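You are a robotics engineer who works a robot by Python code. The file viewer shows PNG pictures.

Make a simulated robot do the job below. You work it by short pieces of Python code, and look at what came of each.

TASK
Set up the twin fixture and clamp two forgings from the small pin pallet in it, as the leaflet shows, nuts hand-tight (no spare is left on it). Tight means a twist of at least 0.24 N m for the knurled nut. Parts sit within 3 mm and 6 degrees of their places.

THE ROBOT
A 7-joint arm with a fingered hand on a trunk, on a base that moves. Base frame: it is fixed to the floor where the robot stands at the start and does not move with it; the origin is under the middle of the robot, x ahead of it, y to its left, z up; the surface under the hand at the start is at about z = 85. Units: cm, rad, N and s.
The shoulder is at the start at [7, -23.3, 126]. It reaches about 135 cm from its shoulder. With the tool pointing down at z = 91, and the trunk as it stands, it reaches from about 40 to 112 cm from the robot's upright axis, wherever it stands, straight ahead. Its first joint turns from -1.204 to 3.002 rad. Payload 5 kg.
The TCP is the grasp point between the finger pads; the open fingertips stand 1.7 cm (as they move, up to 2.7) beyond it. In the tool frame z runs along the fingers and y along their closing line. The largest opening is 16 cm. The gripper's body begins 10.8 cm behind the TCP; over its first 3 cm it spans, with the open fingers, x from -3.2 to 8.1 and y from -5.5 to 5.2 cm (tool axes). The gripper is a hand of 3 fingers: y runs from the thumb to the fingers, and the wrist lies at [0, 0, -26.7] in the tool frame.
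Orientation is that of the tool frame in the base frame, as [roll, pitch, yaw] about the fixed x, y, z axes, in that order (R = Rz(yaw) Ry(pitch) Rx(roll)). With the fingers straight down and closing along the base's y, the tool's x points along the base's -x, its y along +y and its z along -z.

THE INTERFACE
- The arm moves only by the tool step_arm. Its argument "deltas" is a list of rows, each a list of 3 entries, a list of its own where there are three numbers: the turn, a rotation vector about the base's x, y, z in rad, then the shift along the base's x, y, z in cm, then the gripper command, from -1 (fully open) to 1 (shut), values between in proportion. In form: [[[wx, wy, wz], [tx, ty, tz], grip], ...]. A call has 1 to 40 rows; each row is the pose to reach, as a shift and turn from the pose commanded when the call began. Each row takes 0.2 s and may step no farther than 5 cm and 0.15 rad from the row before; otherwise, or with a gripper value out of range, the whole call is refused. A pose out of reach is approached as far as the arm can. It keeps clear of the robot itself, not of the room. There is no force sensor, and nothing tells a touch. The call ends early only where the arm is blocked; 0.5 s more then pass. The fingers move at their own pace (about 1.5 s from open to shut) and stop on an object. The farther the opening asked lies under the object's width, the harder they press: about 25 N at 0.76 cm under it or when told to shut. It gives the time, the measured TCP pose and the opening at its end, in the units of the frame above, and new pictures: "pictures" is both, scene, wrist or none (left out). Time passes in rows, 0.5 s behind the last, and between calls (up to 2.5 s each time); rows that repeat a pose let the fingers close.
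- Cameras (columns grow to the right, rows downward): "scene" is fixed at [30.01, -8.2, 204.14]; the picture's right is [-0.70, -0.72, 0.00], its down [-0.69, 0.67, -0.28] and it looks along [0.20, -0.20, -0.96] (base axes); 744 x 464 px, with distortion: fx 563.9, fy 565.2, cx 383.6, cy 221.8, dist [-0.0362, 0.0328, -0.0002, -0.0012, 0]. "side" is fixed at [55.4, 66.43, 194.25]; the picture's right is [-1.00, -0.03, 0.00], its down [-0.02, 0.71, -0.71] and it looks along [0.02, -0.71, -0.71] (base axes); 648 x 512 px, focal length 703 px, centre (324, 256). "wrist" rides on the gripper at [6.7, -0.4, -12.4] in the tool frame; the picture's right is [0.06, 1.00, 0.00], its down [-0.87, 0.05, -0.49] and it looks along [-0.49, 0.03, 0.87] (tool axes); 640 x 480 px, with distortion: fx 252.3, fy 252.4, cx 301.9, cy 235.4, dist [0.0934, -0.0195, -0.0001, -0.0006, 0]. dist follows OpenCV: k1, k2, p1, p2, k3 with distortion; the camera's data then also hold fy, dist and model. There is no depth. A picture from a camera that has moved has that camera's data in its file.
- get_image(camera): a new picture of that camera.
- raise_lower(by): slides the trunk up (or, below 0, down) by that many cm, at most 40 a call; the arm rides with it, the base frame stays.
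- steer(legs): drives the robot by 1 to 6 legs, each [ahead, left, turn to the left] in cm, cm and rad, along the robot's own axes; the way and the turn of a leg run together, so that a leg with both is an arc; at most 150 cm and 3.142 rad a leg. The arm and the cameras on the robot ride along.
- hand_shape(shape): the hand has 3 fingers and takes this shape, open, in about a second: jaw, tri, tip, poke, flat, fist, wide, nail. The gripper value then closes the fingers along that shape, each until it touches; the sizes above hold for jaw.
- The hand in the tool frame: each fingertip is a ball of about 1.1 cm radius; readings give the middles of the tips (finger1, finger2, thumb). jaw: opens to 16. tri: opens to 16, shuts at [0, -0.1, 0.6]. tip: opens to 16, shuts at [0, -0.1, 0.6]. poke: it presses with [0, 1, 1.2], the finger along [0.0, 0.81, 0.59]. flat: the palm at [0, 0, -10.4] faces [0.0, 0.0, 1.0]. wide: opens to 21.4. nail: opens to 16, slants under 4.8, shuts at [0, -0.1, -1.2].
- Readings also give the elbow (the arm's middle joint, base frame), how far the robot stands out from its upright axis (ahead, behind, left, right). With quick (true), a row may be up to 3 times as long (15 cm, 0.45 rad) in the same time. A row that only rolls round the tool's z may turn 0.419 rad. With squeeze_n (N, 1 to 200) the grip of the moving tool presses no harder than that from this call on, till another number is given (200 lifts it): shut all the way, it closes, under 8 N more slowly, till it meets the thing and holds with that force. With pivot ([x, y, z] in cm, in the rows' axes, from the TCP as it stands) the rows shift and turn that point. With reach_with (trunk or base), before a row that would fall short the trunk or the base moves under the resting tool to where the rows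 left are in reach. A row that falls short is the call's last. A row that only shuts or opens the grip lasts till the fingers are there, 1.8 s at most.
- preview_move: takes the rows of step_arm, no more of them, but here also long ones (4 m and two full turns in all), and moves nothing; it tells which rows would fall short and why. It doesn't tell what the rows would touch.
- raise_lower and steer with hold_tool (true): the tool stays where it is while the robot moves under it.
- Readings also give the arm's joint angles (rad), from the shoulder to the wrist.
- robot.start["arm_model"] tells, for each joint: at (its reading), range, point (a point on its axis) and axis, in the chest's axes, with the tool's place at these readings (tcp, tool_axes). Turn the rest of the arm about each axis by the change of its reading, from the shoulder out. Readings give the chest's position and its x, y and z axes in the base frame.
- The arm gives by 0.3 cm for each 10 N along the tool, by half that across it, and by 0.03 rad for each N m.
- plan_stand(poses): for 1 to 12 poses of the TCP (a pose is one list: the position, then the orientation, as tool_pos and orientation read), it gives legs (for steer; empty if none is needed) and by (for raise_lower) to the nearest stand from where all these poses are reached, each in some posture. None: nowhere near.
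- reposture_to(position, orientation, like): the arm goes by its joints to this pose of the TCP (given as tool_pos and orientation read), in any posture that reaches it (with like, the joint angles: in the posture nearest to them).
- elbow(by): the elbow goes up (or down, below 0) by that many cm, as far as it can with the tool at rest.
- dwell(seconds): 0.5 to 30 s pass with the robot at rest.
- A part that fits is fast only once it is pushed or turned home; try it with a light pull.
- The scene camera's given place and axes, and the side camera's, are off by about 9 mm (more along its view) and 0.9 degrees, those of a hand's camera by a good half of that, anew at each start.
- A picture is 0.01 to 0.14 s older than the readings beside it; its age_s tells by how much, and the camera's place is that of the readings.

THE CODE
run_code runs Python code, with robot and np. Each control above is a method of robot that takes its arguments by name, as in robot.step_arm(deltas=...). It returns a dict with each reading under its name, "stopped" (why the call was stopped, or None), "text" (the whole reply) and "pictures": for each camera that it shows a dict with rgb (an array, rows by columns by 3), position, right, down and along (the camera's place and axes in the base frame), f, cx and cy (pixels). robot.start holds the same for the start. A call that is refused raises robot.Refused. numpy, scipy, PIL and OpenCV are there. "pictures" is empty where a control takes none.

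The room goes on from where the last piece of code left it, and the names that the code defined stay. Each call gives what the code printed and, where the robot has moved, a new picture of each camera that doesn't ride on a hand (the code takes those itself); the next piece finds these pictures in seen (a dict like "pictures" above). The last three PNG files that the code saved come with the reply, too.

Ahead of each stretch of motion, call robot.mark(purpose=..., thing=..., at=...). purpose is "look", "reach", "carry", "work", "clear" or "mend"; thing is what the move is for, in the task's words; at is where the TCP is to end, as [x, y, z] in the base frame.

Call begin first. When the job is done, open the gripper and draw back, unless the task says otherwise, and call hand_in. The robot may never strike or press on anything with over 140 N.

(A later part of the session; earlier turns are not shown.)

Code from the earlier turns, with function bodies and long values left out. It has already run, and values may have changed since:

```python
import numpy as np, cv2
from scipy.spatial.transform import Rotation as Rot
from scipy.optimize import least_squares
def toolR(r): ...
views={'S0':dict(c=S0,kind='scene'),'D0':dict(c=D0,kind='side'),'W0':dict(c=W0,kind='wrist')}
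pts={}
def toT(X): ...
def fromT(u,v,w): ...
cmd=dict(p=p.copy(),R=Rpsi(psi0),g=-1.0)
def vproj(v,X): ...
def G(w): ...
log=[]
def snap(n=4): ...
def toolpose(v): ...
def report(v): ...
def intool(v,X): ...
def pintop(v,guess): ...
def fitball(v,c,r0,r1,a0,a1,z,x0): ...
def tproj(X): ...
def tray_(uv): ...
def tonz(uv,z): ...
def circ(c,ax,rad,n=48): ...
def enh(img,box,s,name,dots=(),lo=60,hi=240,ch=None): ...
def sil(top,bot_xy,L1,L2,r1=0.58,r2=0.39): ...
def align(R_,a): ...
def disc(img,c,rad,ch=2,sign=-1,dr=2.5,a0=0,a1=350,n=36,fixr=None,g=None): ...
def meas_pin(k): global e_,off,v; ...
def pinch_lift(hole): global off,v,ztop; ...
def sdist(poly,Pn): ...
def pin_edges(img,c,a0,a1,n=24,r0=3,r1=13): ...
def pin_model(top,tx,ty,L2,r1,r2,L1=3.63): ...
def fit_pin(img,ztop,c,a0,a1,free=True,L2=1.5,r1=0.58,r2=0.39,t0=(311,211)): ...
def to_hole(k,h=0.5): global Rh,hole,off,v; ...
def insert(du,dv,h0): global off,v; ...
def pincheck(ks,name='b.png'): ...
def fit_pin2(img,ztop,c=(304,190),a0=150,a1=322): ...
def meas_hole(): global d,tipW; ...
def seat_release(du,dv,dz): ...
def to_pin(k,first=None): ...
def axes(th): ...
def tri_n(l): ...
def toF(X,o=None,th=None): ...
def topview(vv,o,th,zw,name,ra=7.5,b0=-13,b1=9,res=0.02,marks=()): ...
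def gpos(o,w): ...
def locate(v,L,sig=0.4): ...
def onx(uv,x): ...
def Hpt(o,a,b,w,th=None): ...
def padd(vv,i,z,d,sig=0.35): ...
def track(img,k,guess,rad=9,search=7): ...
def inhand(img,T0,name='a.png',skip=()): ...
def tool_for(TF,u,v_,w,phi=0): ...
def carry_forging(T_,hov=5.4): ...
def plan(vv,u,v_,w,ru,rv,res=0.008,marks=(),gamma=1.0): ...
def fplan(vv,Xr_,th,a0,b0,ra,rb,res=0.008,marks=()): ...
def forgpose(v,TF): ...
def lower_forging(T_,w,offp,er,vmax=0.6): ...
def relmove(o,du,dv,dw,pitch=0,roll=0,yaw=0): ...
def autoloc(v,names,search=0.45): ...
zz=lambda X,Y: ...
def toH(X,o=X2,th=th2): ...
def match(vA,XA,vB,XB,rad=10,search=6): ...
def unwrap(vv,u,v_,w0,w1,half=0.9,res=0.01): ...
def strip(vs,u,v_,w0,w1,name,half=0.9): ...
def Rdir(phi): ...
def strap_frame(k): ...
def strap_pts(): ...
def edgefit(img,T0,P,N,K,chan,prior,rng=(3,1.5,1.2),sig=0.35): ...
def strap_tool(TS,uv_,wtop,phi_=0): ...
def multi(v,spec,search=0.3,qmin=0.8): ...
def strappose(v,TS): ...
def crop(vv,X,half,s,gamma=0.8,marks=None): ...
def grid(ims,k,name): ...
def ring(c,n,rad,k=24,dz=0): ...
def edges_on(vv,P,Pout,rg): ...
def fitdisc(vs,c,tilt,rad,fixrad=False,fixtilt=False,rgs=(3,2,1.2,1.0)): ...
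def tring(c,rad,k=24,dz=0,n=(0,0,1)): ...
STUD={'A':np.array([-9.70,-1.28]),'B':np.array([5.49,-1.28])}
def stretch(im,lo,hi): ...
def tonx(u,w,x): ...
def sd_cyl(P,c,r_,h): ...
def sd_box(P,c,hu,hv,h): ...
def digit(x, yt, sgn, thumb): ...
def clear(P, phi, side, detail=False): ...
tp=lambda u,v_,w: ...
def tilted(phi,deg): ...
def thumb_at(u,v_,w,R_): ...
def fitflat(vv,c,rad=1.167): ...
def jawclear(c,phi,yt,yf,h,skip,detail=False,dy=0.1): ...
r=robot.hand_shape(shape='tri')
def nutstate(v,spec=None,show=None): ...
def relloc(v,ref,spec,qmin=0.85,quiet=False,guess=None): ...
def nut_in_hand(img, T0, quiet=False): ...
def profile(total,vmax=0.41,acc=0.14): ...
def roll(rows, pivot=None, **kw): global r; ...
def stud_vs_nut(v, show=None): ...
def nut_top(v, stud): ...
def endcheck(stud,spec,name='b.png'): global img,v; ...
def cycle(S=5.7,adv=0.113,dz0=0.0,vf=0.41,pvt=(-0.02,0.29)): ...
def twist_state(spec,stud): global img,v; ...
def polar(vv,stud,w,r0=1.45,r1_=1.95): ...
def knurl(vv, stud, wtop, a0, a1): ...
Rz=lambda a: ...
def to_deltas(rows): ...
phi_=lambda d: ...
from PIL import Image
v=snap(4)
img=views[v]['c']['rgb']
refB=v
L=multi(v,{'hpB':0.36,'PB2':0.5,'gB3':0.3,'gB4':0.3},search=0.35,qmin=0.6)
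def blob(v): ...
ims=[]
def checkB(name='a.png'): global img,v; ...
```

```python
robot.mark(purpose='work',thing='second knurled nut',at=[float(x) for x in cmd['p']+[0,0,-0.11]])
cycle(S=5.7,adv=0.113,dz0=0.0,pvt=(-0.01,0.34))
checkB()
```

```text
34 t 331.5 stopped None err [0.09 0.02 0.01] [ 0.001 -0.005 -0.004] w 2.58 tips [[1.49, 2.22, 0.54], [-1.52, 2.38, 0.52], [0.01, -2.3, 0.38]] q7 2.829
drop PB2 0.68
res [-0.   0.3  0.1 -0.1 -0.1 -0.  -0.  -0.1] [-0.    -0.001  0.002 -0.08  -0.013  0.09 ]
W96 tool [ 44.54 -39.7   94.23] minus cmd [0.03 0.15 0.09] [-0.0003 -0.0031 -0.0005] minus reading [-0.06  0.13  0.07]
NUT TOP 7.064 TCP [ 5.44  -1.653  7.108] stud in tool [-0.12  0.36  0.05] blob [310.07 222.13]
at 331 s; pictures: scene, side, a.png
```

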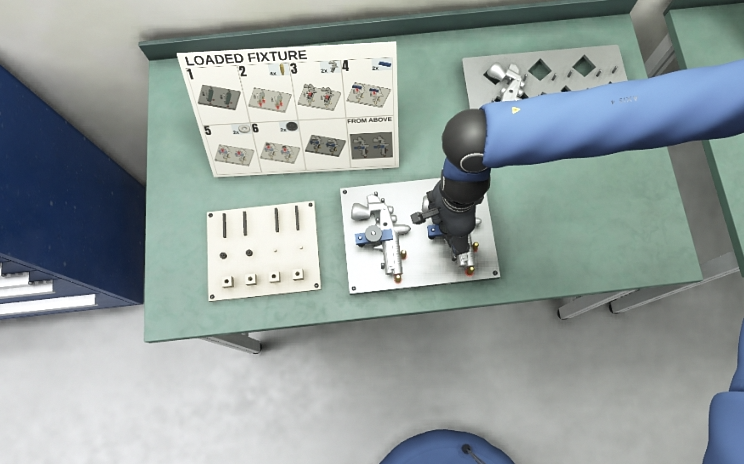

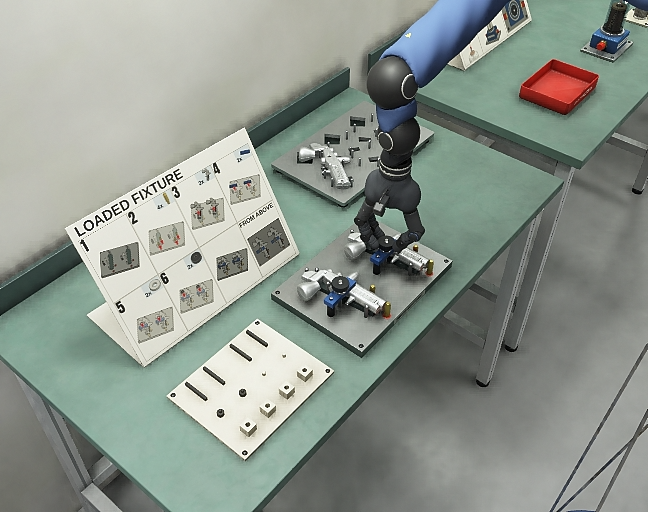

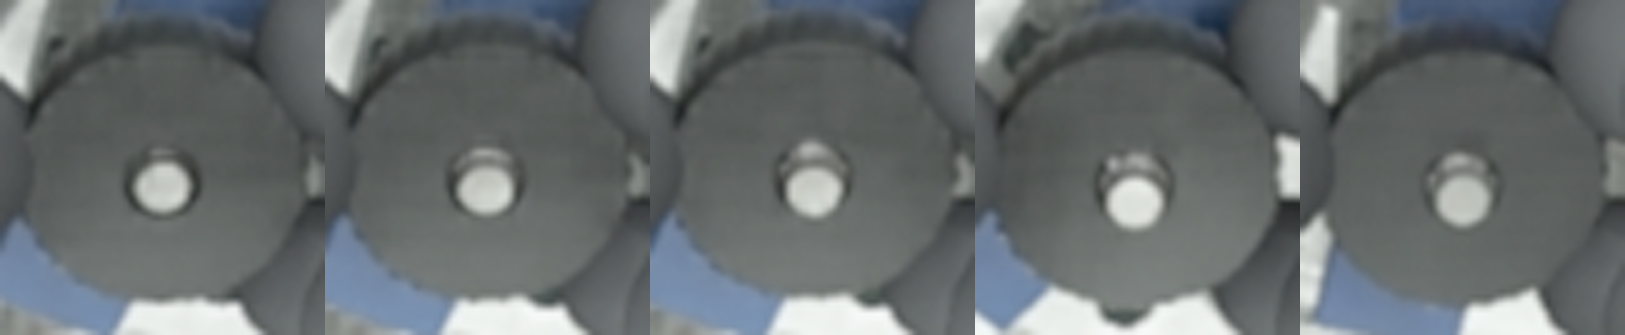

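```python
def protr(k):
    img=views[k]['c']['rgb']; im=cv2.GaussianBlur(img.astype(np.float32),(0,0),0.5); g=im.mean(2)
    b=blob(k)
    # stud top disc: edge fit on its far half and sides
    c=b.copy(); rx,ry=5.6,5.1
    for it in range(3):
        a=np.radians(np.arange(-20,201,10)); d=np.c_[np.cos(a),np.sin(a)]; s=np.arange(-2.5,2.51,0.1)
        P=c+d*[rx,ry]; Q=(P[:,None]+s[None,:,None]*d[:,None]).astype(np.float32); pr=cv2.remap(g,Q[...,0],Q[...,1],cv2.INTER_CUBIC)
        gr=-(pr[:,10:]-pr[:,:-10]); sm=(s[10:]+s[:-10])/2; w_=np.clip(gr-0.6*gr.max(1)[:,None],0,None); dd=(w_@sm)/w_.sum(1); ob=P+dd[:,None]*d
        so=least_squares(lambda y:np.r_[(np.hypot((ob[:,0]-y[0])/y[2],(ob[:,1]-y[1])/(y[2]*0.9))-1)*5.5],np.r_[c,rx],loss='soft_l1',f_scale=0.2); c=so.x[:2]; rx=so.x[2]; ry=0.9*rx
    # nut rim: far side
    z=0.05; x=tonz(c-[0,2],z)[:2] if False else np.array([-0.05,0.34]); a=np.radians(np.r_[np.arange(150,236,3)]); dirs=np.c_[np.cos(a),np.sin(a),0*a]
    for rg in (4,2):
        P=np.r_[x,z]+1.71*dirs; uv=tproj(P); nn=tproj(P+0.02*dirs)-uv; nn/=np.linalg.norm(nn,axis=1)[:,None]
        s=np.arange(-rg-0.5,rg+0.51,0.1); Q=(uv[:,None]+s[None,:,None]*nn[:,None]).astype(np.float32); pr=cv2.remap(im,Q[...,0],Q[...,1],cv2.INTER_CUBIC)
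        gr=np.linalg.norm(pr[:,10:]-pr[:,:-10],axis=2); sm=(s[10:]+s[:-10])/2; w_=np.clip(gr-0.6*gr.max(1)[:,None],0,None); ob=uv+((w_@sm)/w_.sum(1))[:,None]*nn; ok=gr.max(1)>12
        x=least_squares(lambda y:((tproj(np.r_[y,z]+1.71*dirs)-ob)*nn).sum(1)[ok],x,loss='cauchy',f_scale=0.3).x
    nc=tproj(np.r_[x,z][None])[0]
    print(k,'stud',c.round(2),round(rx,2),'nut',nc.round(2),'dv',(c-nc).round(2))
for k in ['W77','W79','W80','W81','W82','W86','W87','W92','W93','W94','W95','W96']: protr(k)
for c_,r_ in log[-40:]:
    er=Rot.from_matrix(toolR(r_)@c_['R'].T).as_rotvec(); print(r_['clock'],(np.array(r_['tool_pos'])-c_['p']).round(2),er.round(3),r_['gripper_width'],r_['joint angles'][6],r_['fingertips'])
```

```text
W77 stud [309.13 217.87] 5.21 nut [309.46 218.27] dv [-0.34 -0.4 ]
W79 stud [309.45 218.89] 5.33 nut [309.03 218.47] dv [0.42 0.42]
W80 stud [310.02 219.96] 5.24 nut [309.53 218.97] dv [0.49 0.99]
W81 stud [309.68 220.36] 5.29 nut [308.85 218.6 ] dv [0.82 1.77]
W82 stud [310.33 220.7 ] 5.29 nut [309.36 218.  ] dv [0.97 2.7 ]
W86 stud [309.48 223.1 ] 5.32 nut [309.4  219.82] dv [0.08 3.28]
W87 stud [309.89 223.92] 5.26 nut [309.98 221.14] dv [-0.08  2.77]
W92 stud [309.57 217.96] 5.19 nut [309.74 218.63] dv [-0.17 -0.67]
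W93 stud [309.83 218.34] 5.21 nut [309.54 218.15] dv [0.29 0.2 ]
W94 stud [310.44 219.47] 5.31 nut [309.93 218.42] dv [0.51 1.05]
W95 stud [310.1  220.66] 5.16 nut [309.4 218.8] dv [0.71 1.85]
W96 stud [310.14 222.75] 5.16 nut [309.31 219.77] dv [0.83 2.98]
175.0 [-0.05 -0.03  0.03] [0.001 0.001 0.003] 3.63 -1.463 [[1.53, 2.85, 0.64], [-1.52, 2.78, 0.59], [0.0, -2.95, 0.43]]
179.0 [-0.06  0.13  0.11] [0.    0.004 0.001] 3.44 -1.663 [[1.47, 2.74, -1.3], [-1.5, 2.68, -1.16], [-0.02, -3.09, -1.36]]
181.7 [ 0.01 -0.05  0.08] [-0.     0.003 -0.004] 15.88 -1.859 [[1.5, 9.11, 0.62], [-1.52, 9.07, 0.63], [-0.03, -9.27, 0.44]]
185.0 [ 0.01 -0.06  0.03] [-0.001  0.004 -0.004] 15.92 -1.873 [[1.5, 9.11, 0.62], [-1.52, 9.07, 0.63], [-0.03, -9.27, 0.44]]
187.7 [-0.16 -0.02  0.01] [ 0.001 -0.     0.001] 15.92 -1.571 [[1.5, 9.11, 0.62], [-1.52, 9.07, 0.63], [-0.03, -9.27, 0.44]]
189.6 [-0.03 -0.04 -0.03] [ 0.001 -0.     0.001] 15.92 -1.574 [[1.5, 9.11, 0.62], [-1.52, 9.07, 0.63], [-0.03, -9.27, 0.44]]
191.4 [ 0.01 -0.14  0.02] [ 0.001 -0.     0.001] 15.92 -1.58 [[1.5, 9.11, 0.62], [-1.52, 9.07, 0.63], [-0.03, -9.27, 0.44]]
195.2 [ 0.03 -0.09  0.02] [ 0.003  0.002 -0.003] 2.26 -1.808 [[1.5, 2.03, -1.23], [-1.54, 2.16, -1.21], [-0.02, -2.3, -1.4]]
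198.1 [ 0.15 -0.13 -0.01] [ 0.003  0.003 -0.004] 1.31 -1.822 [[1.43, 1.22, -1.17], [-1.5, 1.91, -1.19], [0.0, -1.89, -1.34]]
199.4 [ 0.04  0.   -0.07] [ 0.003  0.001 -0.002] 1.19 -1.81 [[1.58, 1.08, -1.16], [-1.58, 1.87, -1.19], [0.0, -1.89, -1.34]]
203.8 [-0.02 -0.18  0.1 ] [-0.003  0.001  0.003] 1.1 -2.091 [[1.5, 1.11, -1.37], [-1.58, 1.87, -1.19], [0.07, -1.89, -1.27]]
205.5 [ 0.08 -0.03  0.12] [-0.001  0.     0.002] 1.09 -2.096 [[1.5, 1.11, -1.37], [-1.58, 1.87, -1.19], [0.07, -1.89, -1.27]]
207.7 [ 0.03 -0.12 -0.07] [-0.003 -0.     0.004] 2.62 -2.115 [[1.51, 2.38, -1.17], [-1.47, 2.53, -1.03], [-0.01, -2.58, -1.29]]
209.6 [0.03 0.06 0.02] [0.004 0.001 0.003] 3.49 -2.15 [[1.4, 2.73, -1.12], [-1.43, 2.72, -1.23], [-0.02, -2.98, -1.32]]
214.1 [ 0.02 -0.13  0.02] [-0.001 -0.001 -0.002] 4.18 -2.175 [[1.53, 3.14, 0.49], [-1.5, 2.99, 0.57], [0.04, -3.28, 0.5]]
216.3 [0.02 0.06 0.13] [ 0.001 -0.001 -0.004] 3.21 -2.189 [[1.55, 2.19, 0.51], [-1.54, 2.31, 0.47], [-0.03, -2.44, 0.28]]
219.4 [ 0.21 -0.06 -0.02] [-0.001  0.003  0.003] 3.08 -2.815 [[1.56, 2.27, 0.48], [-1.54, 2.31, 0.47], [-0.03, -2.44, 0.28]]
220.4 [0.05 0.02 0.07] [-0.001  0.003  0.003] 3.08 -2.817 [[1.56, 2.27, 0.48], [-1.54, 2.31, 0.47], [-0.02, -2.28, 0.26]]
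221.3 [ 0.13 -0.2   0.1 ] [-0.001  0.003  0.003] 3.03 -2.819 [[1.56, 2.27, 0.48], [-1.53, 2.36, 0.53], [-0.02, -2.28, 0.26]]
222.3 [ 0.06 -0.07 -0.06] [-0.002  0.001  0.003] 2.94 -2.82 [[1.56, 2.27, 0.48], [-1.59, 2.27, 0.49], [-0.11, -2.39, 0.32]]
223.2 [0.2  0.03 0.2 ] [-0.002 -0.002  0.003] 2.95 -2.82 [[1.56, 2.27, 0.48], [-1.59, 2.27, 0.49], [-0.02, -2.28, 0.34]]
227.7 [ 0.24 -0.05  0.13] [-0.    -0.001 -0.004] 2.95 2.773 [[1.46, 2.14, 0.6], [-1.54, 2.4, 0.45], [-0.02, -2.28, 0.34]]
237.1 [ 0.   -0.08 -0.04] [ 0.001  0.    -0.   ] 2.62 2.759 [[1.54, 2.31, 0.67], [-1.5, 2.43, 0.64], [0.01, -2.32, 0.36]]
246.9 [ 0.    0.05 -0.07] [ 0.002  0.002 -0.005] 2.62 2.765 [[1.54, 2.31, 0.67], [-1.5, 2.43, 0.64], [-0.01, -2.37, 0.29]]
256.7 [ 0.05 -0.   -0.07] [-0.003 -0.001 -0.002] 2.63 2.763 [[1.54, 2.31, 0.67], [-1.5, 2.43, 0.64], [0.02, -2.31, 0.37]]
266.4 [ 0.1   0.92 -0.01] [ 0.009 -0.007  0.011] 2.32 2.752 [[1.54, 0.48, 0.04], [-1.45, 2.89, 0.81], [0.07, -2.08, 0.33]]
276.3 [-0.48 -0.81  1.21] [-0.012  0.009  0.006] 1.09 2.752 [[1.43, -0.12, -0.21], [-1.55, 1.36, 0.45], [-0.04, -1.1, 0.11]]
278.0 [ 0.12 -0.    0.  ] [-0.001  0.003  0.001] 4.12 2.784 [[1.53, 3.13, 0.63], [-1.47, 3.06, 0.71], [-0.01, -3.24, 0.48]]
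280.9 [ 0.02  0.04 -0.05] [-0.     0.005  0.001] 2.63 2.461 [[1.54, 2.35, 0.62], [-1.49, 2.31, 0.62], [0.03, -2.43, 0.38]]
282.1 [-0.03  0.02 -0.03] [-0.001 -0.002  0.01 ] 2.52 2.595 [[1.51, 2.2, 0.56], [-1.49, 2.31, 0.62], [0.01, -2.3, 0.39]]
284.2 [ 0.   -0.04  0.08] [ 0.001 -0.002  0.001] 4.34 2.623 [[1.55, 3.14, 0.59], [-1.57, 3.19, 0.59], [-0.04, -3.34, 0.51]]
288.5 [-0.02 -0.05 -0.  ] [ 0.006  0.005 -0.002] 4.34 -1.002 [[1.55, 3.14, 0.59], [-1.57, 3.19, 0.59], [-0.04, -3.34, 0.51]]
291.0 [ 0.02  0.05 -0.03] [ 0.003  0.005 -0.003] 2.96 -1.012 [[1.5, 2.33, 0.64], [-1.57, 2.4, 0.5], [0.01, -2.29, 0.36]]
295.3 [ 0.12 -0.01 -0.01] [ 0.001  0.002 -0.   ] 2.82 -2.768 [[1.5, 2.33, 0.64], [-1.46, 2.25, 0.43], [0.01, -2.3, 0.38]]
297.1 [ 0.05 -0.   -0.09] [ 0.001  0.004 -0.002] 2.81 -2.775 [[1.5, 2.33, 0.64], [-1.46, 2.25, 0.43], [0.01, -2.3, 0.38]]
298.6 [-0.05 -0.02  0.19] [-0.001  0.003 -0.002] 2.81 -2.782 [[1.5, 2.33, 0.64], [-1.46, 2.25, 0.43], [0.01, -2.3, 0.38]]
303.2 [-0.   -0.12  0.06] [ 0.002  0.003 -0.001] 2.74 2.831 [[1.5, 2.33, 0.64], [-1.52, 2.39, 0.64], [0.01, -2.3, 0.38]]
312.6 [ 0.02 -0.02 -0.09] [-0.     0.004 -0.001] 2.62 2.827 [[1.5, 2.33, 0.64], [-1.52, 2.39, 0.64], [0.01, -2.3, 0.38]]
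321.9 [-0.05 -0.05 -0.08] [ 0.004  0.001 -0.   ] 2.74 2.833 [[1.5, 2.33, 0.64], [-1.53, 2.44, 0.49], [0.01, -2.3, 0.38]]
331.5 [0.09 0.02 0.01] [ 0.001 -0.005 -0.004] 2.58 2.829 [[1.49, 2.22, 0.54], [-1.52, 2.38, 0.52], [0.01, -2.3, 0.38]]
at 331 s; pictures: none, as the robot has not moved
```

```python
robot.mark(purpose='work',thing='second knurled nut',at=[float(x) for x in cmd['p']+[0,0,-0.13]])
PV=np.array([-0.02,0.33,0.0])
S=5.5; b=profile(S,0.41,0.15); go_=G(4.1)
rows=[(0,0,go_)]+[(-a,-0.05*a/S,go_) for a in b]+[(-S,-0.05,1.0)]+[(-S+a,-0.05-0.02*a,1.0) for a in (0.12,0.34,0.56,0.7)]
roll(rows,pivot=cmd['R']@PV)
def state():
    er=Rot.from_matrix(toolR(r)@cmd['R'].T).as_rotvec(); e=np.array(r['tool_pos'])-cmd['p']; tp=np.array(r['fingertips'])
    return er[2],np.hypot(*e[:2]),e[2],tp
stepviews=[snap(4)]
lag,lat,ez,tp0=state(); print(lag,lat,ez)
tot=0.7
while lag<0.0065 and lat<0.2 and abs(ez)<0.2 and r['joint angles'][6]<2.45 and r['stopped'] is None:
    roll([(0.18,-0.004,1.0),(0.42,-0.008,1.0)],pivot=cmd['R']@PV); tot+=0.42
    stepviews.append(snap(4)); lag,lat,ez,tp=state()
    if np.abs(tp-tp0).max()>0.3: break
print('turned',tot,stepviews)
ims=[]
for k in stepviews[-6:]:
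    im=views[k]['c']['rgb'][170:255,270:355]; ims.append(cv2.resize((255*(im/255.)**0.6).astype(np.uint8),None,fx=5,fy=5,interpolation=cv2.INTER_CUBIC))
while len(ims)<6: ims.append(ims[0]*0)
Image.fromarray(np.vstack([np.hstack(ims[:3]),np.hstack(ims[3:])])).save('a.png')
for k in stepviews: protr(k)
```

```text
t 338.6 stopped None err [-0.03 -0.05 -0.01] [0.002 0.007 0.003] w 2.56 tips [[1.42, 2.26, 0.64], [-1.52, 2.38, 0.52], [0.01, -2.3, 0.38]] q7 -1.957
0.0029122263089628284 0.05660042038560395 -0.012985245357512554
t 339.3 stopped None err [ 0.05  0.12 -0.01] [-0.002  0.004 -0.   ] w 2.56 tips [[1.42, 2.26, 0.64], [-1.52, 2.38, 0.52], [0.01, -2.3, 0.38]] q7 -1.536
t 340.1 stopped None err [0.01 0.05 0.07] [ 0.002  0.001 -0.   ] w 2.56 tips [[1.42, 2.26, 0.64], [-1.52, 2.38, 0.52], [0.01, -2.3, 0.38]] q7 -1.124
t 341.0 stopped None err [-0.02  0.06 -0.06] [ 0.008  0.002 -0.006] w 2.51 tips [[1.42, 2.26, 0.64], [-1.52, 2.38, 0.52], [0.01, -2.3, 0.38]] q7 -0.71
t 341.7 stopped None err [-0.05  0.01 -0.12] [ 0.002 -0.     0.001] w 2.51 tips [[1.42, 2.26, 0.64], [-1.52, 2.38, 0.52], [0.01, -2.3, 0.38]] q7 -0.293
t 342.6 stopped None err [ 0.04 -0.1  -0.01] [0.007 0.002 0.003] w 2.51 tips [[1.42, 2.26, 0.64], [-1.52, 2.38, 0.52], [0.01, -2.3, 0.38]] q7 0.119
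t 343.4 stopped None err [ 0.01 -0.04 -0.02] [0.009 0.002 0.004] w 2.55 tips [[1.42, 2.26, 0.64], [-1.52, 2.38, 0.52], [0.01, -2.3, 0.38]] q7 0.532
t 344.2 stopped None err [0.06 0.06 0.07] [0.002 0.001 0.01 ] w 2.56 tips [[1.42, 2.26, 0.64], [-1.52, 2.38, 0.52], [0.01, -2.3, 0.38]] q7 0.951
turned 3.6399999999999997 ['W97', 'W98', 'W99', 'W100', 'W101', 'W102', 'W103', 'W104']
W97 stud [309.74 221.37] 5.26 nut [309.5  218.46] dv [0.24 2.92]
W98 stud [310.05 221.25] 5.3 nut [309.82 218.35] dv [0.23 2.9 ]
W99 stud [310.17 221.4 ] 5.16 nut [309.74 218.41] dv [0.43 2.99]
W100 stud [310.36 221.63] 5.33 nut [309.41 218.51] dv [0.95 3.13]
W101 stud [310.49 221.72] 5.19 nut [309.54 218.73] dv [0.95 2.99]
W102 stud [310.42 221.84] 5.19 nut [310.38 218.72] dv [0.04 3.13]
W103 stud [310.45 221.81] 5.23 nut [309.72 218.32] dv [0.73 3.48]
W104 stud [310.3  221.58] 5.23 nut [309.34 218.41] dv [0.97 3.17]
at 344 s; pictures: scene, side, a.png
```

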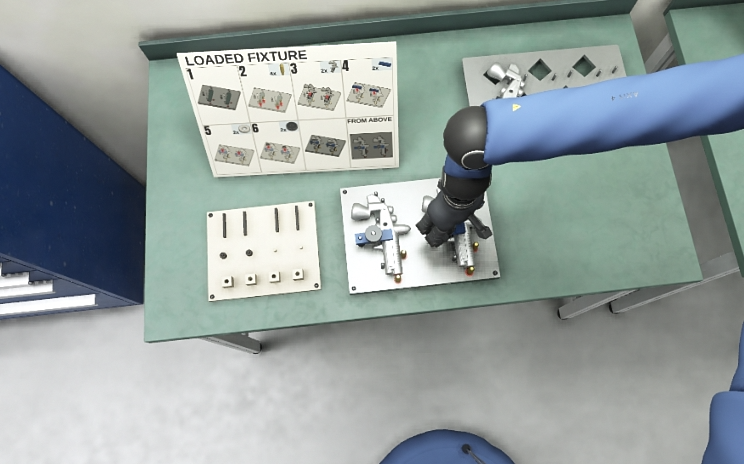

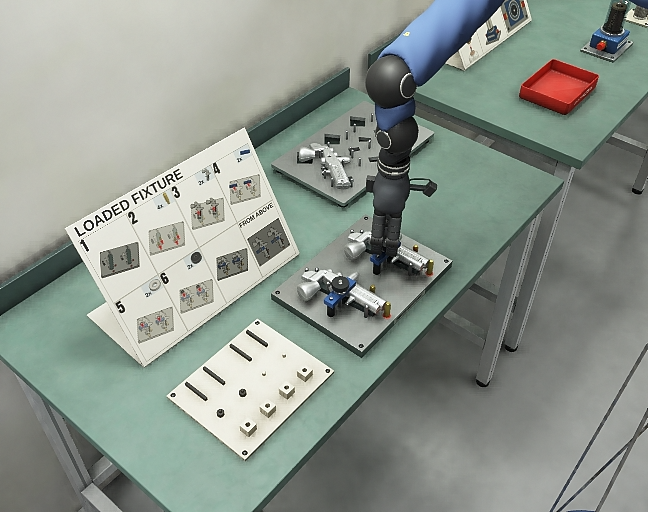

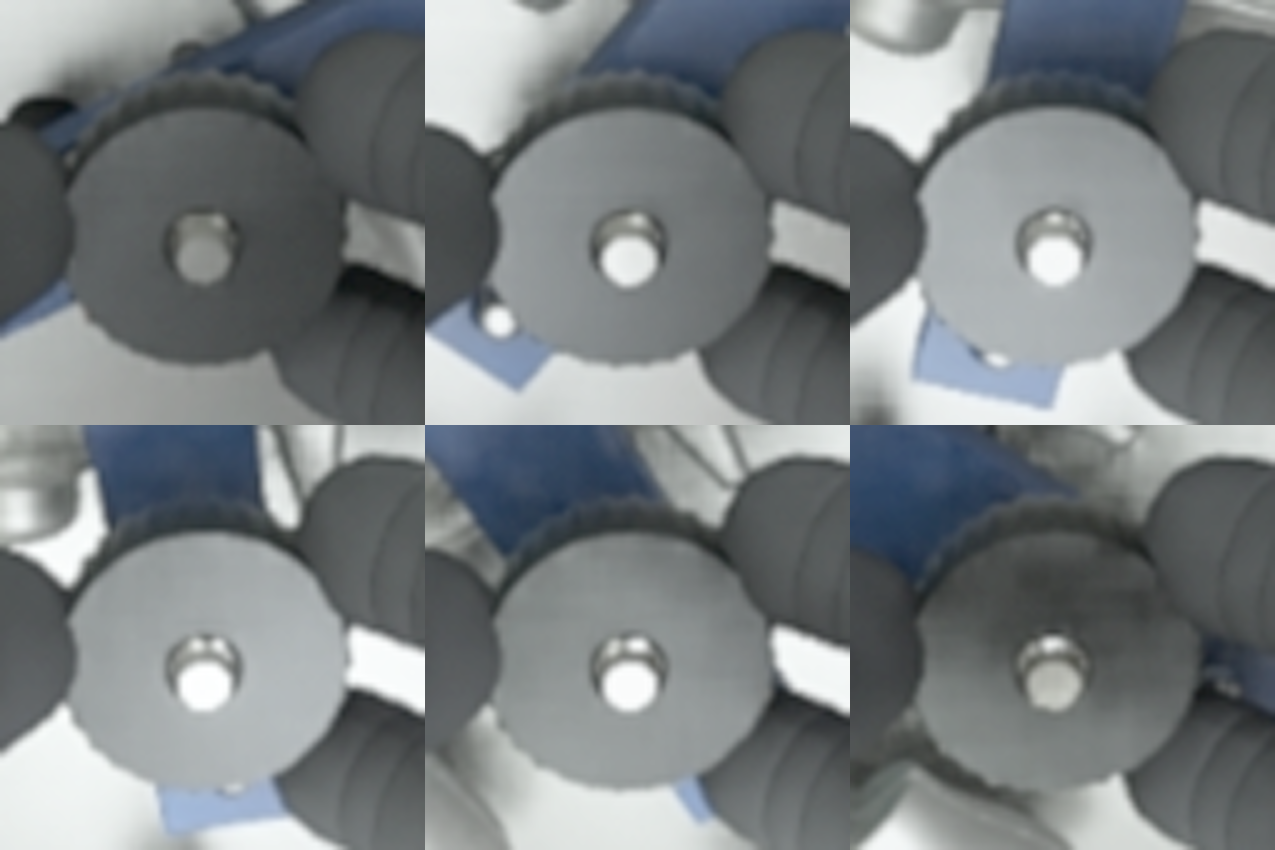

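```python
v=stepviews[-1]; img=views[v]['c']['rgb']
Image.fromarray(img).resize((1280,960),Image.LANCZOS).save('a.png')
for k in stepviews:
    print(k,[ (n,vproj(k,X)[0].round(0).tolist()) for n,X in pts.items() if n[0] in 'FTP' and 0<vproj(k,X)[0][0]<640 and 0<vproj(k,X)[0][1]<400])
for c_,r_ in log[-8:]: print(r_['joint angles'], r_['orientation'])
```

```text
W97 [('F2', [513.0, 56.0]), ('F3', [358.0, 294.0]), ('F4', [30.0, 202.0]), ('T4', [111.0, 183.0]), ('PA1', [163.0, 202.0]), ('PA2', [133.0, 252.0]), ('PB1', [357.0, 263.0]), ('PB2', [315.0, 300.0])]
W98 [('F3', [409.0, 269.0]), ('F4', [111.0, 287.0]), ('T3', [28.0, 272.0]), ('PA1', [194.0, 252.0]), ('PA2', [190.0, 301.0]), ('PB1', [388.0, 240.0]), ('PB2', [362.0, 290.0])]
W99 [('F3', [451.0, 225.0]), ('F4', [188.0, 334.0]), ('T3', [130.0, 340.0]), ('T4', [1.0, 398.0]), ('PA1', [231.0, 285.0]), ('PA2', [247.0, 327.0]), ('PB1', [404.0, 206.0]), ('PB2', [402.0, 266.0])]
W100 [('F1', [77.0, 268.0]), ('F3', [483.0, 158.0]), ('F4', [266.0, 352.0]), ('T2', [80.0, 314.0]), ('T3', [225.0, 370.0]), ('PA1', [277.0, 299.0]), ('PA2', [309.0, 333.0]), ('PB1', [411.0, 164.0]), ('PB2', [438.0, 224.0])]
W101 [('F1', [160.0, 325.0]), ('F3', [484.0, 75.0]), ('F4', [341.0, 353.0]), ('T2', [179.0, 361.0]), ('T3', [311.0, 379.0]), ('PA1', [323.0, 301.0]), ('PA2', [369.0, 323.0]), ('PB1', [394.0, 121.0]), ('PB2', [455.0, 168.0])]
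W102 [('F1', [240.0, 354.0]), ('F2', [102.0, 71.0]), ('F4', [417.0, 333.0]), ('T2', [269.0, 380.0]), ('T3', [399.0, 366.0]), ('PA1', [369.0, 289.0]), ('PA2', [429.0, 297.0]), ('PB1', [358.0, 91.0]), ('PB2', [448.0, 105.0])]
W103 [('F1', [317.0, 362.0]), ('F2', [109.0, 167.0]), ('F4', [496.0, 290.0]), ('T2', [357.0, 380.0]), ('T3', [493.0, 331.0]), ('PA1', [411.0, 263.0]), ('PA2', [484.0, 249.0]), ('PB1', [307.0, 80.0]), ('PB2', [406.0, 45.0])]
W104 [('F1', [395.0, 347.0]), ('F2', [147.0, 234.0]), ('F4', [576.0, 208.0]), ('T2', [448.0, 354.0]), ('T3', [597.0, 256.0]), ('PA1', [444.0, 218.0]), ('PA2', [527.0, 170.0]), ('PB1', [258.0, 90.0]), ('PB2', [334.0, 9.0])]
[1.525, 1.201, -2.009, 2.046, -1.147, -0.23, -1.957] [-3.141, 0.003, -0.385]
[1.518, 1.199, -2.002, 2.042, -1.148, -0.234, -1.536] [3.14, -0.001, -0.808]
[1.487, 1.208, -1.96, 2.04, -1.161, -0.239, -1.124] [-3.138, 0.001, -1.228]
[1.477, 1.213, -1.946, 2.039, -1.161, -0.236, -0.71] [-3.14, 0.008, -1.654]
[1.477, 1.215, -1.944, 2.04, -1.166, -0.241, -0.293] [-3.139, 0.004, -2.067]
[1.443, 1.222, -1.902, 2.037, -1.178, -0.239, 0.119] [3.137, 0.006, -2.485]
[1.433, 1.227, -1.89, 2.04, -1.178, -0.243, 0.532] [3.133, 0.004, -2.904]
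[1.426, 1.227, -1.883, 2.042, -1.183, -0.25, 0.951] [3.139, 0.003, 2.965]
at 344 s; pictures: a.png
```

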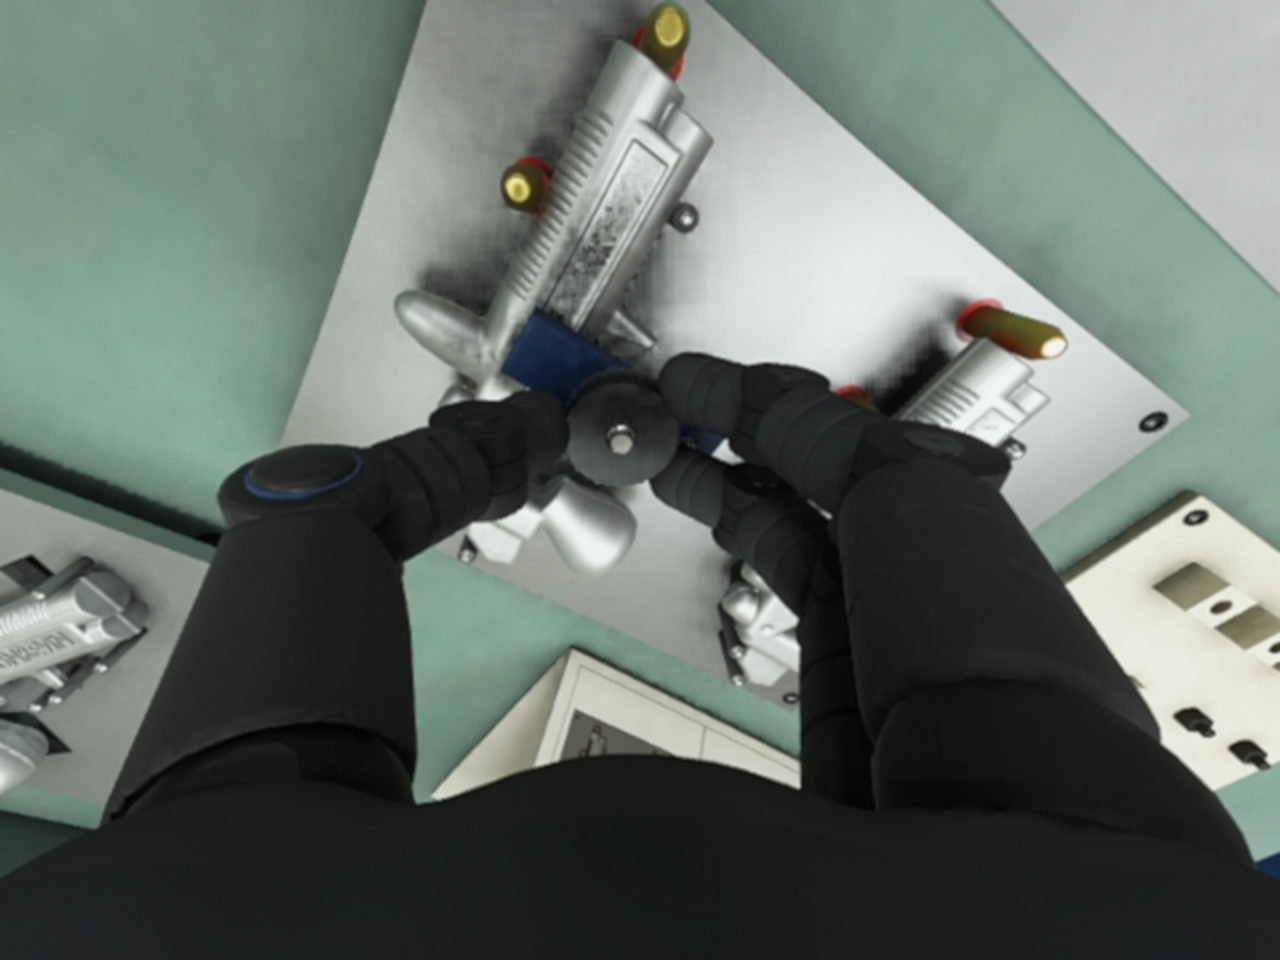

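```python
vis={'W97':['F2','PB2'],'W99':['F3','PB1'],'W100':['F1','F3','F4','PA1','PA2','PB1'],'W101':['F3','F4','PA1','PB1','PB2','T3'],'W102':['F1','F2','PB1','PB2','T2'],'W103':['F1','F2','PB1','PB2','T2'],'W104':['F1','F4','T3','PB1','PB2','PA2']}
for k,names in vis.items():
    L=multi(k,{n:(0.68 if n[0] in 'FT' else 0.45) for n in names},search=0.45,qmin=0.82)
    if len(L)>=2:
        locate(k,L,0.3); print('   nut top',round(nut_top(k,STUD['B']),3))
def knurl_tool(k,x=(-0.05,0.33),z=0.05):
    a=np.radians(np.arange(-50,50,0.25)); ws=np.arange(z+0.0,z+1.5,0.02)
    X=np.stack([x[0]+1.71*np.cos(a)[None]+0*ws[:,None],x[1]+1.71*np.sin(a)[None]+0*ws[:,None],ws[:,None]+0*a[None]],-1)
    uv=tproj(X.reshape(-1,3)).reshape(len(ws),len(a),2).astype(np.float32); g=cv2.remap(views[k]['c']['rgb'].astype(np.float32).mean(2),uv[...,0],uv[...,1],cv2.INTER_CUBIC); 
    return np.clip((g-np.percentile(g,2))*3.5,0,255)
Image.fromarray(cv2.resize(np.vstack([knurl_tool(k) for k in stepviews]).astype(np.uint8),None,fx=2,fy=1.6)).save('a.png')
```

```text
F2 0.93 [516.4  52.9] [ 3.3 -3.3]; PB2 0.94 [308.1 303.3] [-7.2  3.5]; 
F3 0.83 [447.3 220. ] [-3.6 -4.7]; PB1 0.98 [404.7 213.8] [0.3 7.3]; 
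F1 0.92 [ 75.9 268. ] [-1.4  0.1]; F3 0.88 [481.3 157.8] [-1.8 -0.6]; F4 0.93 [265.4 352.1] [-1.  -0.2]; PA1 0.93 [275.8 298.8] [-1.7 -0.4]; PA2 0.93 [310.2 339.2] [1.  6.1]; PB1 0.61 [410.9 172.4] [-0.2  8.7]; 
res [-0.1 -0.1 -0.1  0.1  0.  -0.   0.3  0.1] [ 0.    -0.    -0.001 -0.127  0.021  0.01 ]
W100 tool [ 45.14 -40.01  94.13] minus cmd [0.01 0.06 0.07] [ 0.0056  0.0019 -0.0015] minus reading [ 0.04 -0.01  0.13]
   nut top 6.992
F3 0.89 [483.8  76.4] [-0.5  1.5]; F4 0.91 [340.1 353.7] [-0.9  1.1]; PA1 0.9 [322.  301.9] [-1.3  1.3]; PB1 0.51 [393.4 121.9] [-0.6  1. ]; PB2 0.61 [456.  170.4] [1.1 2.5]; T3 0.99 [314.4 381.8] [3.1 3.3]; 
res [-0.1 -0.  -0.1  0.   0.3 -0.1] [-0.001 -0.001  0.002 -0.075 -0.006 -0.085]
W101 tool [ 45.11 -40.14  94.11] minus cmd [0.03 0.05 0.06] [0.0014 0.001  0.0033] minus reading [0.09 0.04 0.18]
   nut top 7.043
F1 0.88 [239.3 354.7] [-1.   0.6]; F2 0.94 [98.9 70. ] [-2.6 -0.6]; PB1 0.88 [356.4  90.8] [-1.5  0.1]; PB2 0.57 [445.9 104.5] [-1.7 -0.1]; T2 0.2 [268.6 380.7] [-0.9  0.2]; 
res [-0.1 -0.1  0.   0.1  0.1 -0.1] [-0.    -0.002 -0.    -0.035  0.053 -0.058]
W102 tool [ 45.02 -40.28  94.1 ] minus cmd [0.04 0.01 0.06] [0.0078 0.0034 0.0017] minus reading [-0.    0.11  0.07]
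   nut top 6.992
F1 0.86 [316.9 361. ] [-0.3 -0.9]; F2 0.92 [108.9 166.2] [ 0.2 -0.5]; PB1 0.92 [306.7  80.1] [-0.3  0.1]; PB2 0.72 [404.1  46.2] [-2.1  0.8]; T2 0.41 [354.9 383. ] [-2.   3.4]; 
res [-0.   0.1  0.   0.1  0.  -0.1] [ 0.002 -0.001  0.    -0.029  0.001  0.06 ]
W103 tool [ 44.87 -40.33  94.03] minus cmd [ 0.02  0.01 -0.01] [ 0.0087 -0.001   0.0041] minus reading [0.01 0.05 0.02]
   nut top 6.862
F1 0.44 [395.1 348.8] [0.2 1.7]; F4 0.93 [576.1 210.8] [0.  2.6]; T3 0.91 [597.4 258.5] [0.4 2.3]; PB1 0.92 [258.4  93.7] [0.8 3.6]; PB2 0.82 [334.4  13.9] [-0.1  5.4]; PA2 0.66 [526.2 173.3] [-0.6  3.1]; 
res [ 0.1 -0.1 -0.1  0.  -0.  -0. ] [-0.003  0.001  0.001 -0.126  0.003 -0.031]
W104 tool [ 44.75 -40.34  94.06] minus cmd [ 0.04 -0.    0.03] [0.0032 0.0019 0.0095] minus reading [-0.02 -0.06 -0.04]
   nut top 6.968
at 344 s; pictures: a.png
```

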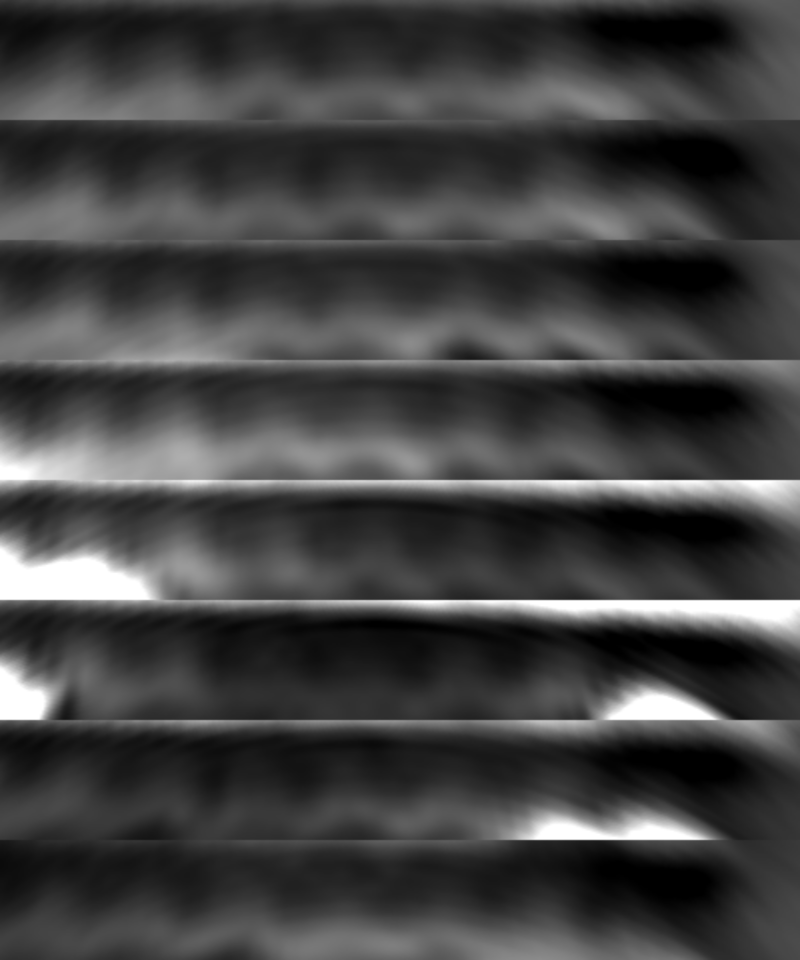

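```python
robot.mark(purpose='work',thing='second knurled nut',at=[float(x) for x in cmd['p']])
roll([(0.05,0,1.0),(0.12,0,1.0),(0.18,0,1.0)],pivot=cmd['R']@PV)
v=snap(6); img=views[v]['c']['rgb']; stepviews.append(v)
specC={'F1':0.68,'F4':0.68,'T3':0.68,'PB1':0.45,'PB2':0.45,'F2':0.68}
L=multi(v,{k:x for k,x in specC.items() if k!='F2'},search=0.45,qmin=0.82); locate(v,L,0.3); print('nut top',nut_top(v,STUD['B'])); protr(v)
Image.fromarray(cv2.resize(np.vstack([knurl_tool(k) for k in stepviews[-4:]]).astype(np.uint8),None,fx=2,fy=2)).save('a.png')
ims=[]
for k in stepviews[-3:]:
    im=views[k]['c']['rgb'][170:260,262:357]; ims.append(cv2.resize((255*(im/255.)**0.5).astype(np.uint8),None,fx=6,fy=6,interpolation=cv2.INTER_CUBIC))
Image.fromarray(np.hstack(ims)).save('b.png')
```

```text
t 345.3 stopped None err [-0.03  0.03 -0.1 ] [ 0.003 -0.     0.01 ] w 2.56 tips [[1.42, 2.26, 0.64], [-1.52, 2.38, 0.52], [0.01, -2.3, 0.38]] q7 1.131
F1 0.99 [437.4 334.8] [ 7.5 -2. ]; F4 0.93 [608.5 161.3] [-2.   1.7]; PB1 0.88 [241.3 106.3] [3.2 1.4]; PB2 0.81 [299.6  12.6] [2.2 4.2]; 
res [ 0.1 -0.1 -0.2  0. ] [-0.001 -0.001  0.003 -0.108 -0.105  0.168]
W105 tool [ 44.68 -40.34  94.04] minus cmd [ 0.02 -0.02  0.01] [ 0.0034 -0.0005  0.0108] minus reading [ 0.05 -0.05  0.11]
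nut top 6.9725695687750635
W105 stud [310.37 221.86] 5.25 nut [309.72 219.36] dv [0.65 2.5 ]
at 345 s; pictures: scene, side, a.png, b.png
```

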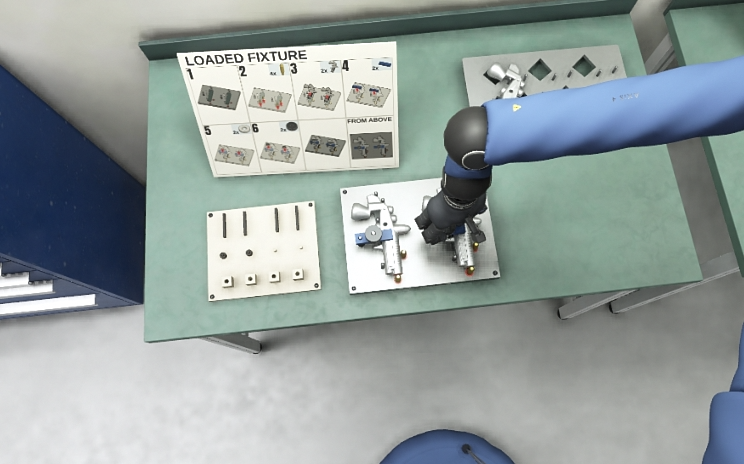

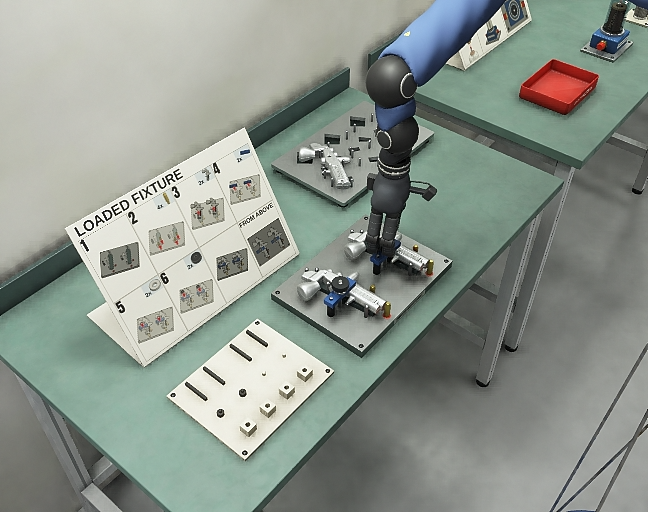

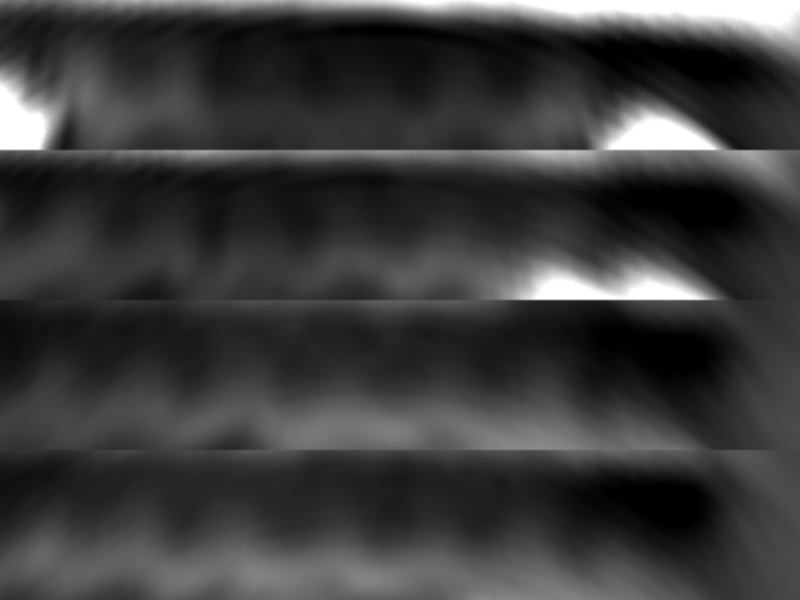

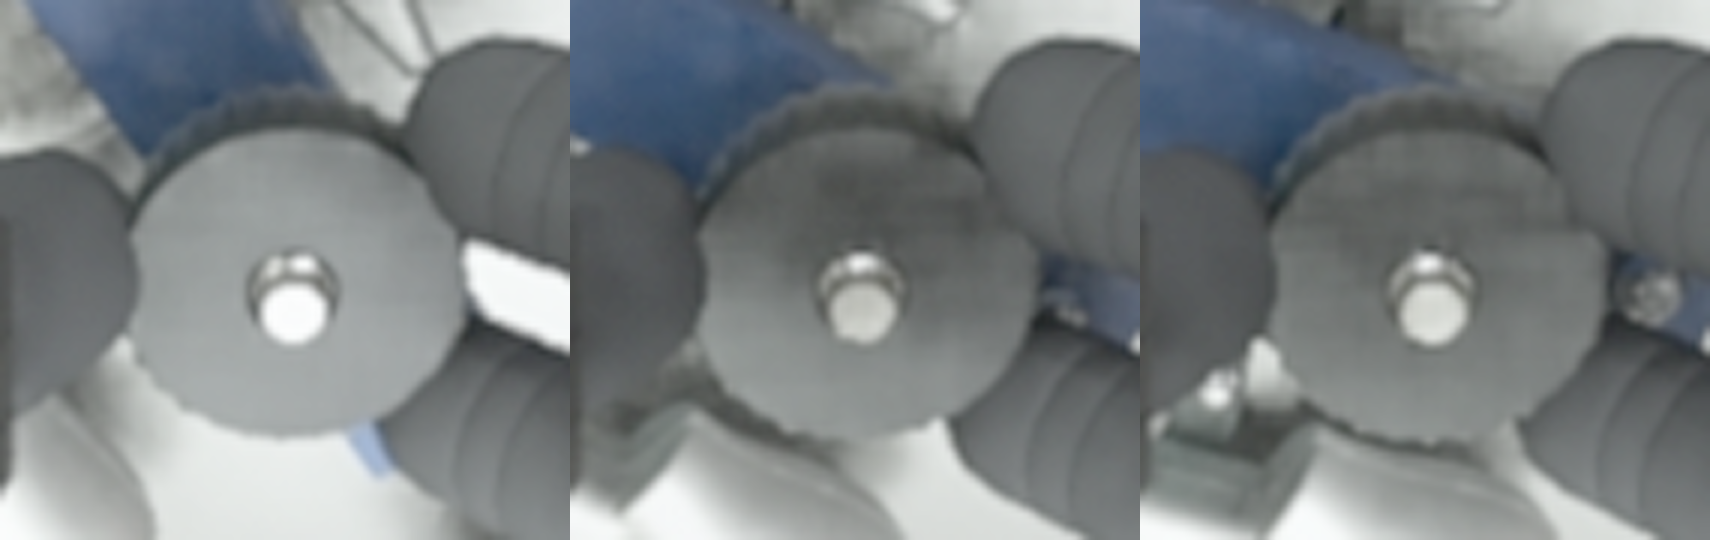

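```python
from scipy.ndimage import gaussian_filter1d
def kprof(k,x=None,z=0.05):
    b=blob(k); 
    x=(-0.05,0.33+(b[0]-310.2)/17.7)
    a=np.radians(np.arange(-42,30,0.25)); out=[]
    for zz in ((0.35,0.85),(1.1,1.45)):
        ws=np.arange(z+zz[0],z+zz[1],0.02)
        X=np.stack([x[0]+1.71*np.cos(a)[None]+0*ws[:,None],x[1]+1.71*np.sin(a)[None]+0*ws[:,None],ws[:,None]+0*a[None]],-1)
        uv=tproj(X.reshape(-1,3)).reshape(len(ws),len(a),2).astype(np.float32); g=cv2.remap(views[k]['c']['rgb'].astype(np.float32).mean(2),uv[...,0],uv[...,1],cv2.INTER_CUBIC).mean(0)
        out.append(np.log(g)-gaussian_filter1d(np.log(g),24,mode='nearest'))
    return a,out
for k in stepviews:
    a,o=kprof(k); win=np.hanning(len(a)); Ns=np.arange(20,40)
    amp=[abs((o[0]*win*np.exp(-1j*N*a)).sum()) for N in Ns]
    print(k,'N',Ns[int(np.argmax(amp))],[ (round(abs(c),2),round(float(-np.angle(c)/N_),3)) for N_ in (28,) for c in [(oo*win*np.exp(-1j*N_*a)).sum() for oo in o]])
for k in ['W86','W87']:
    a,o=kprof(k); win=np.hanning(len(a)); print(k,[ (round(abs(c),2),round(float(-np.angle(c)/28),3)) for c in [(oo*win*np.exp(-1j*28*a)).sum() for oo in o]])
```

```text
W97 N 30 [(np.float64(5.37), -0.072), (np.float64(3.42), 0.033)]
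W98 N 30 [(np.float64(4.98), -0.076), (np.float64(4.51), 0.024)]
W99 N 29 [(np.float64(5.55), -0.073), (np.float64(5.96), 0.026)]
W100 N 29 [(np.float64(5.73), -0.057), (np.float64(5.67), 0.018)]
W101 N 30 [(np.float64(5.3), -0.055), (np.float64(4.57), 0.015)]
W102 N 30 [(np.float64(3.31), -0.091), (np.float64(1.74), 0.028)]
W103 N 30 [(np.float64(3.85), 0.101), (np.float64(2.81), 0.027)]
W104 N 29 [(np.float64(4.03), 0.098), (np.float64(2.29), -0.016)]
W105 N 29 [(np.float64(4.89), 0.081), (np.float64(2.1), -0.069)]
W86 [(np.float64(4.69), 0.021), (np.float64(2.56), -0.11)]
W87 [(np.float64(3.84), 0.104), (np.float64(2.7), -0.098)]
at 345 s; pictures: none, as the robot has not moved
```

```python
def kph(k):
    a,o=kprof(k); win=np.hanning(len(a)); print(k,[ (round(float(abs(c)),2),round(float(-np.angle(c)/30),3)) for c in [(oo*win*np.exp(-1j*30*a)).sum() for oo in o]])
robot.mark(purpose='work',thing='second knurled nut',at=[float(x) for x in cmd['p']])
roll([(0.07,0,1.0),(0.17,0,1.0),(0.28,0,1.0),(0.36,0,1.0)],pivot=cmd['R']@PV)
v=snap(6); img=views[v]['c']['rgb']; stepviews.append(v)
print([ (n,vproj(v,X)[0].round(0).tolist()) for n,X in pts.items() if n[0] in 'FTPg' and 0<vproj(v,X)[0][0]<640 and 0<vproj(v,X)[0][1]<400])
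for k in stepviews: kph(k)
Image.fromarray(img).resize((1280,960),Image.LANCZOS).save('a.png')
ims=[]
for k in stepviews[-3:]:
    im=views[k]['c']['rgb'][170:260,262:357]; ims.append(cv2.resize((255*(im/255.)**0.5).astype(np.uint8),None,fx=6,fy=6,interpolation=cv2.INTER_CUBIC))
Image.fromarray(np.hstack(ims)).save('b.png')
```

```text
t 346.4 stopped None err [-0.07  0.11 -0.04] [0.001 0.    0.012] w 2.61 tips [[1.57, 2.28, 0.62], [-1.45, 2.54, 0.61], [0.01, -2.3, 0.38]] q7 1.491
[('F1', [501.0, 297.0]), ('F2', [214.0, 291.0]), ('F3', [156.0, 22.0]), ('T2', [582.0, 279.0]), ('gA1', [456.0, 302.0]), ('gA2', [447.0, 287.0]), ('gA3', [484.0, 246.0]), ('gA4', [554.0, 105.0]), ('gB1', [289.0, 297.0]), ('gB2', [274.0, 284.0]), ('gB3', [291.0, 243.0]), ('gB4', [293.0, 105.0]), ('PA1', [462.0, 144.0]), ('PA2', [535.0, 37.0]), ('PB1', [218.0, 140.0]), ('PB2', [235.0, 35.0])]
W97 [(5.88, -0.076), (3.12, 0.026)]
W98 [(5.6, -0.079), (4.01, 0.018)]
W99 [(5.82, -0.076), (5.5, 0.026)]
W100 [(5.76, -0.06), (5.5, 0.014)]
W101 [(5.69, -0.061), (4.57, 0.003)]
W102 [(4.19, -0.09), (1.13, 0.035)]
W103 [(4.25, 0.087), (2.18, 0.011)]
W104 [(3.78, 0.084), (2.24, -0.033)]
W105 [(4.98, 0.068), (2.14, -0.08)]
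W106 [(7.4, -0.056), (3.16, 0.02)]
at 346 s; pictures: scene, side, a.png, b.png
```

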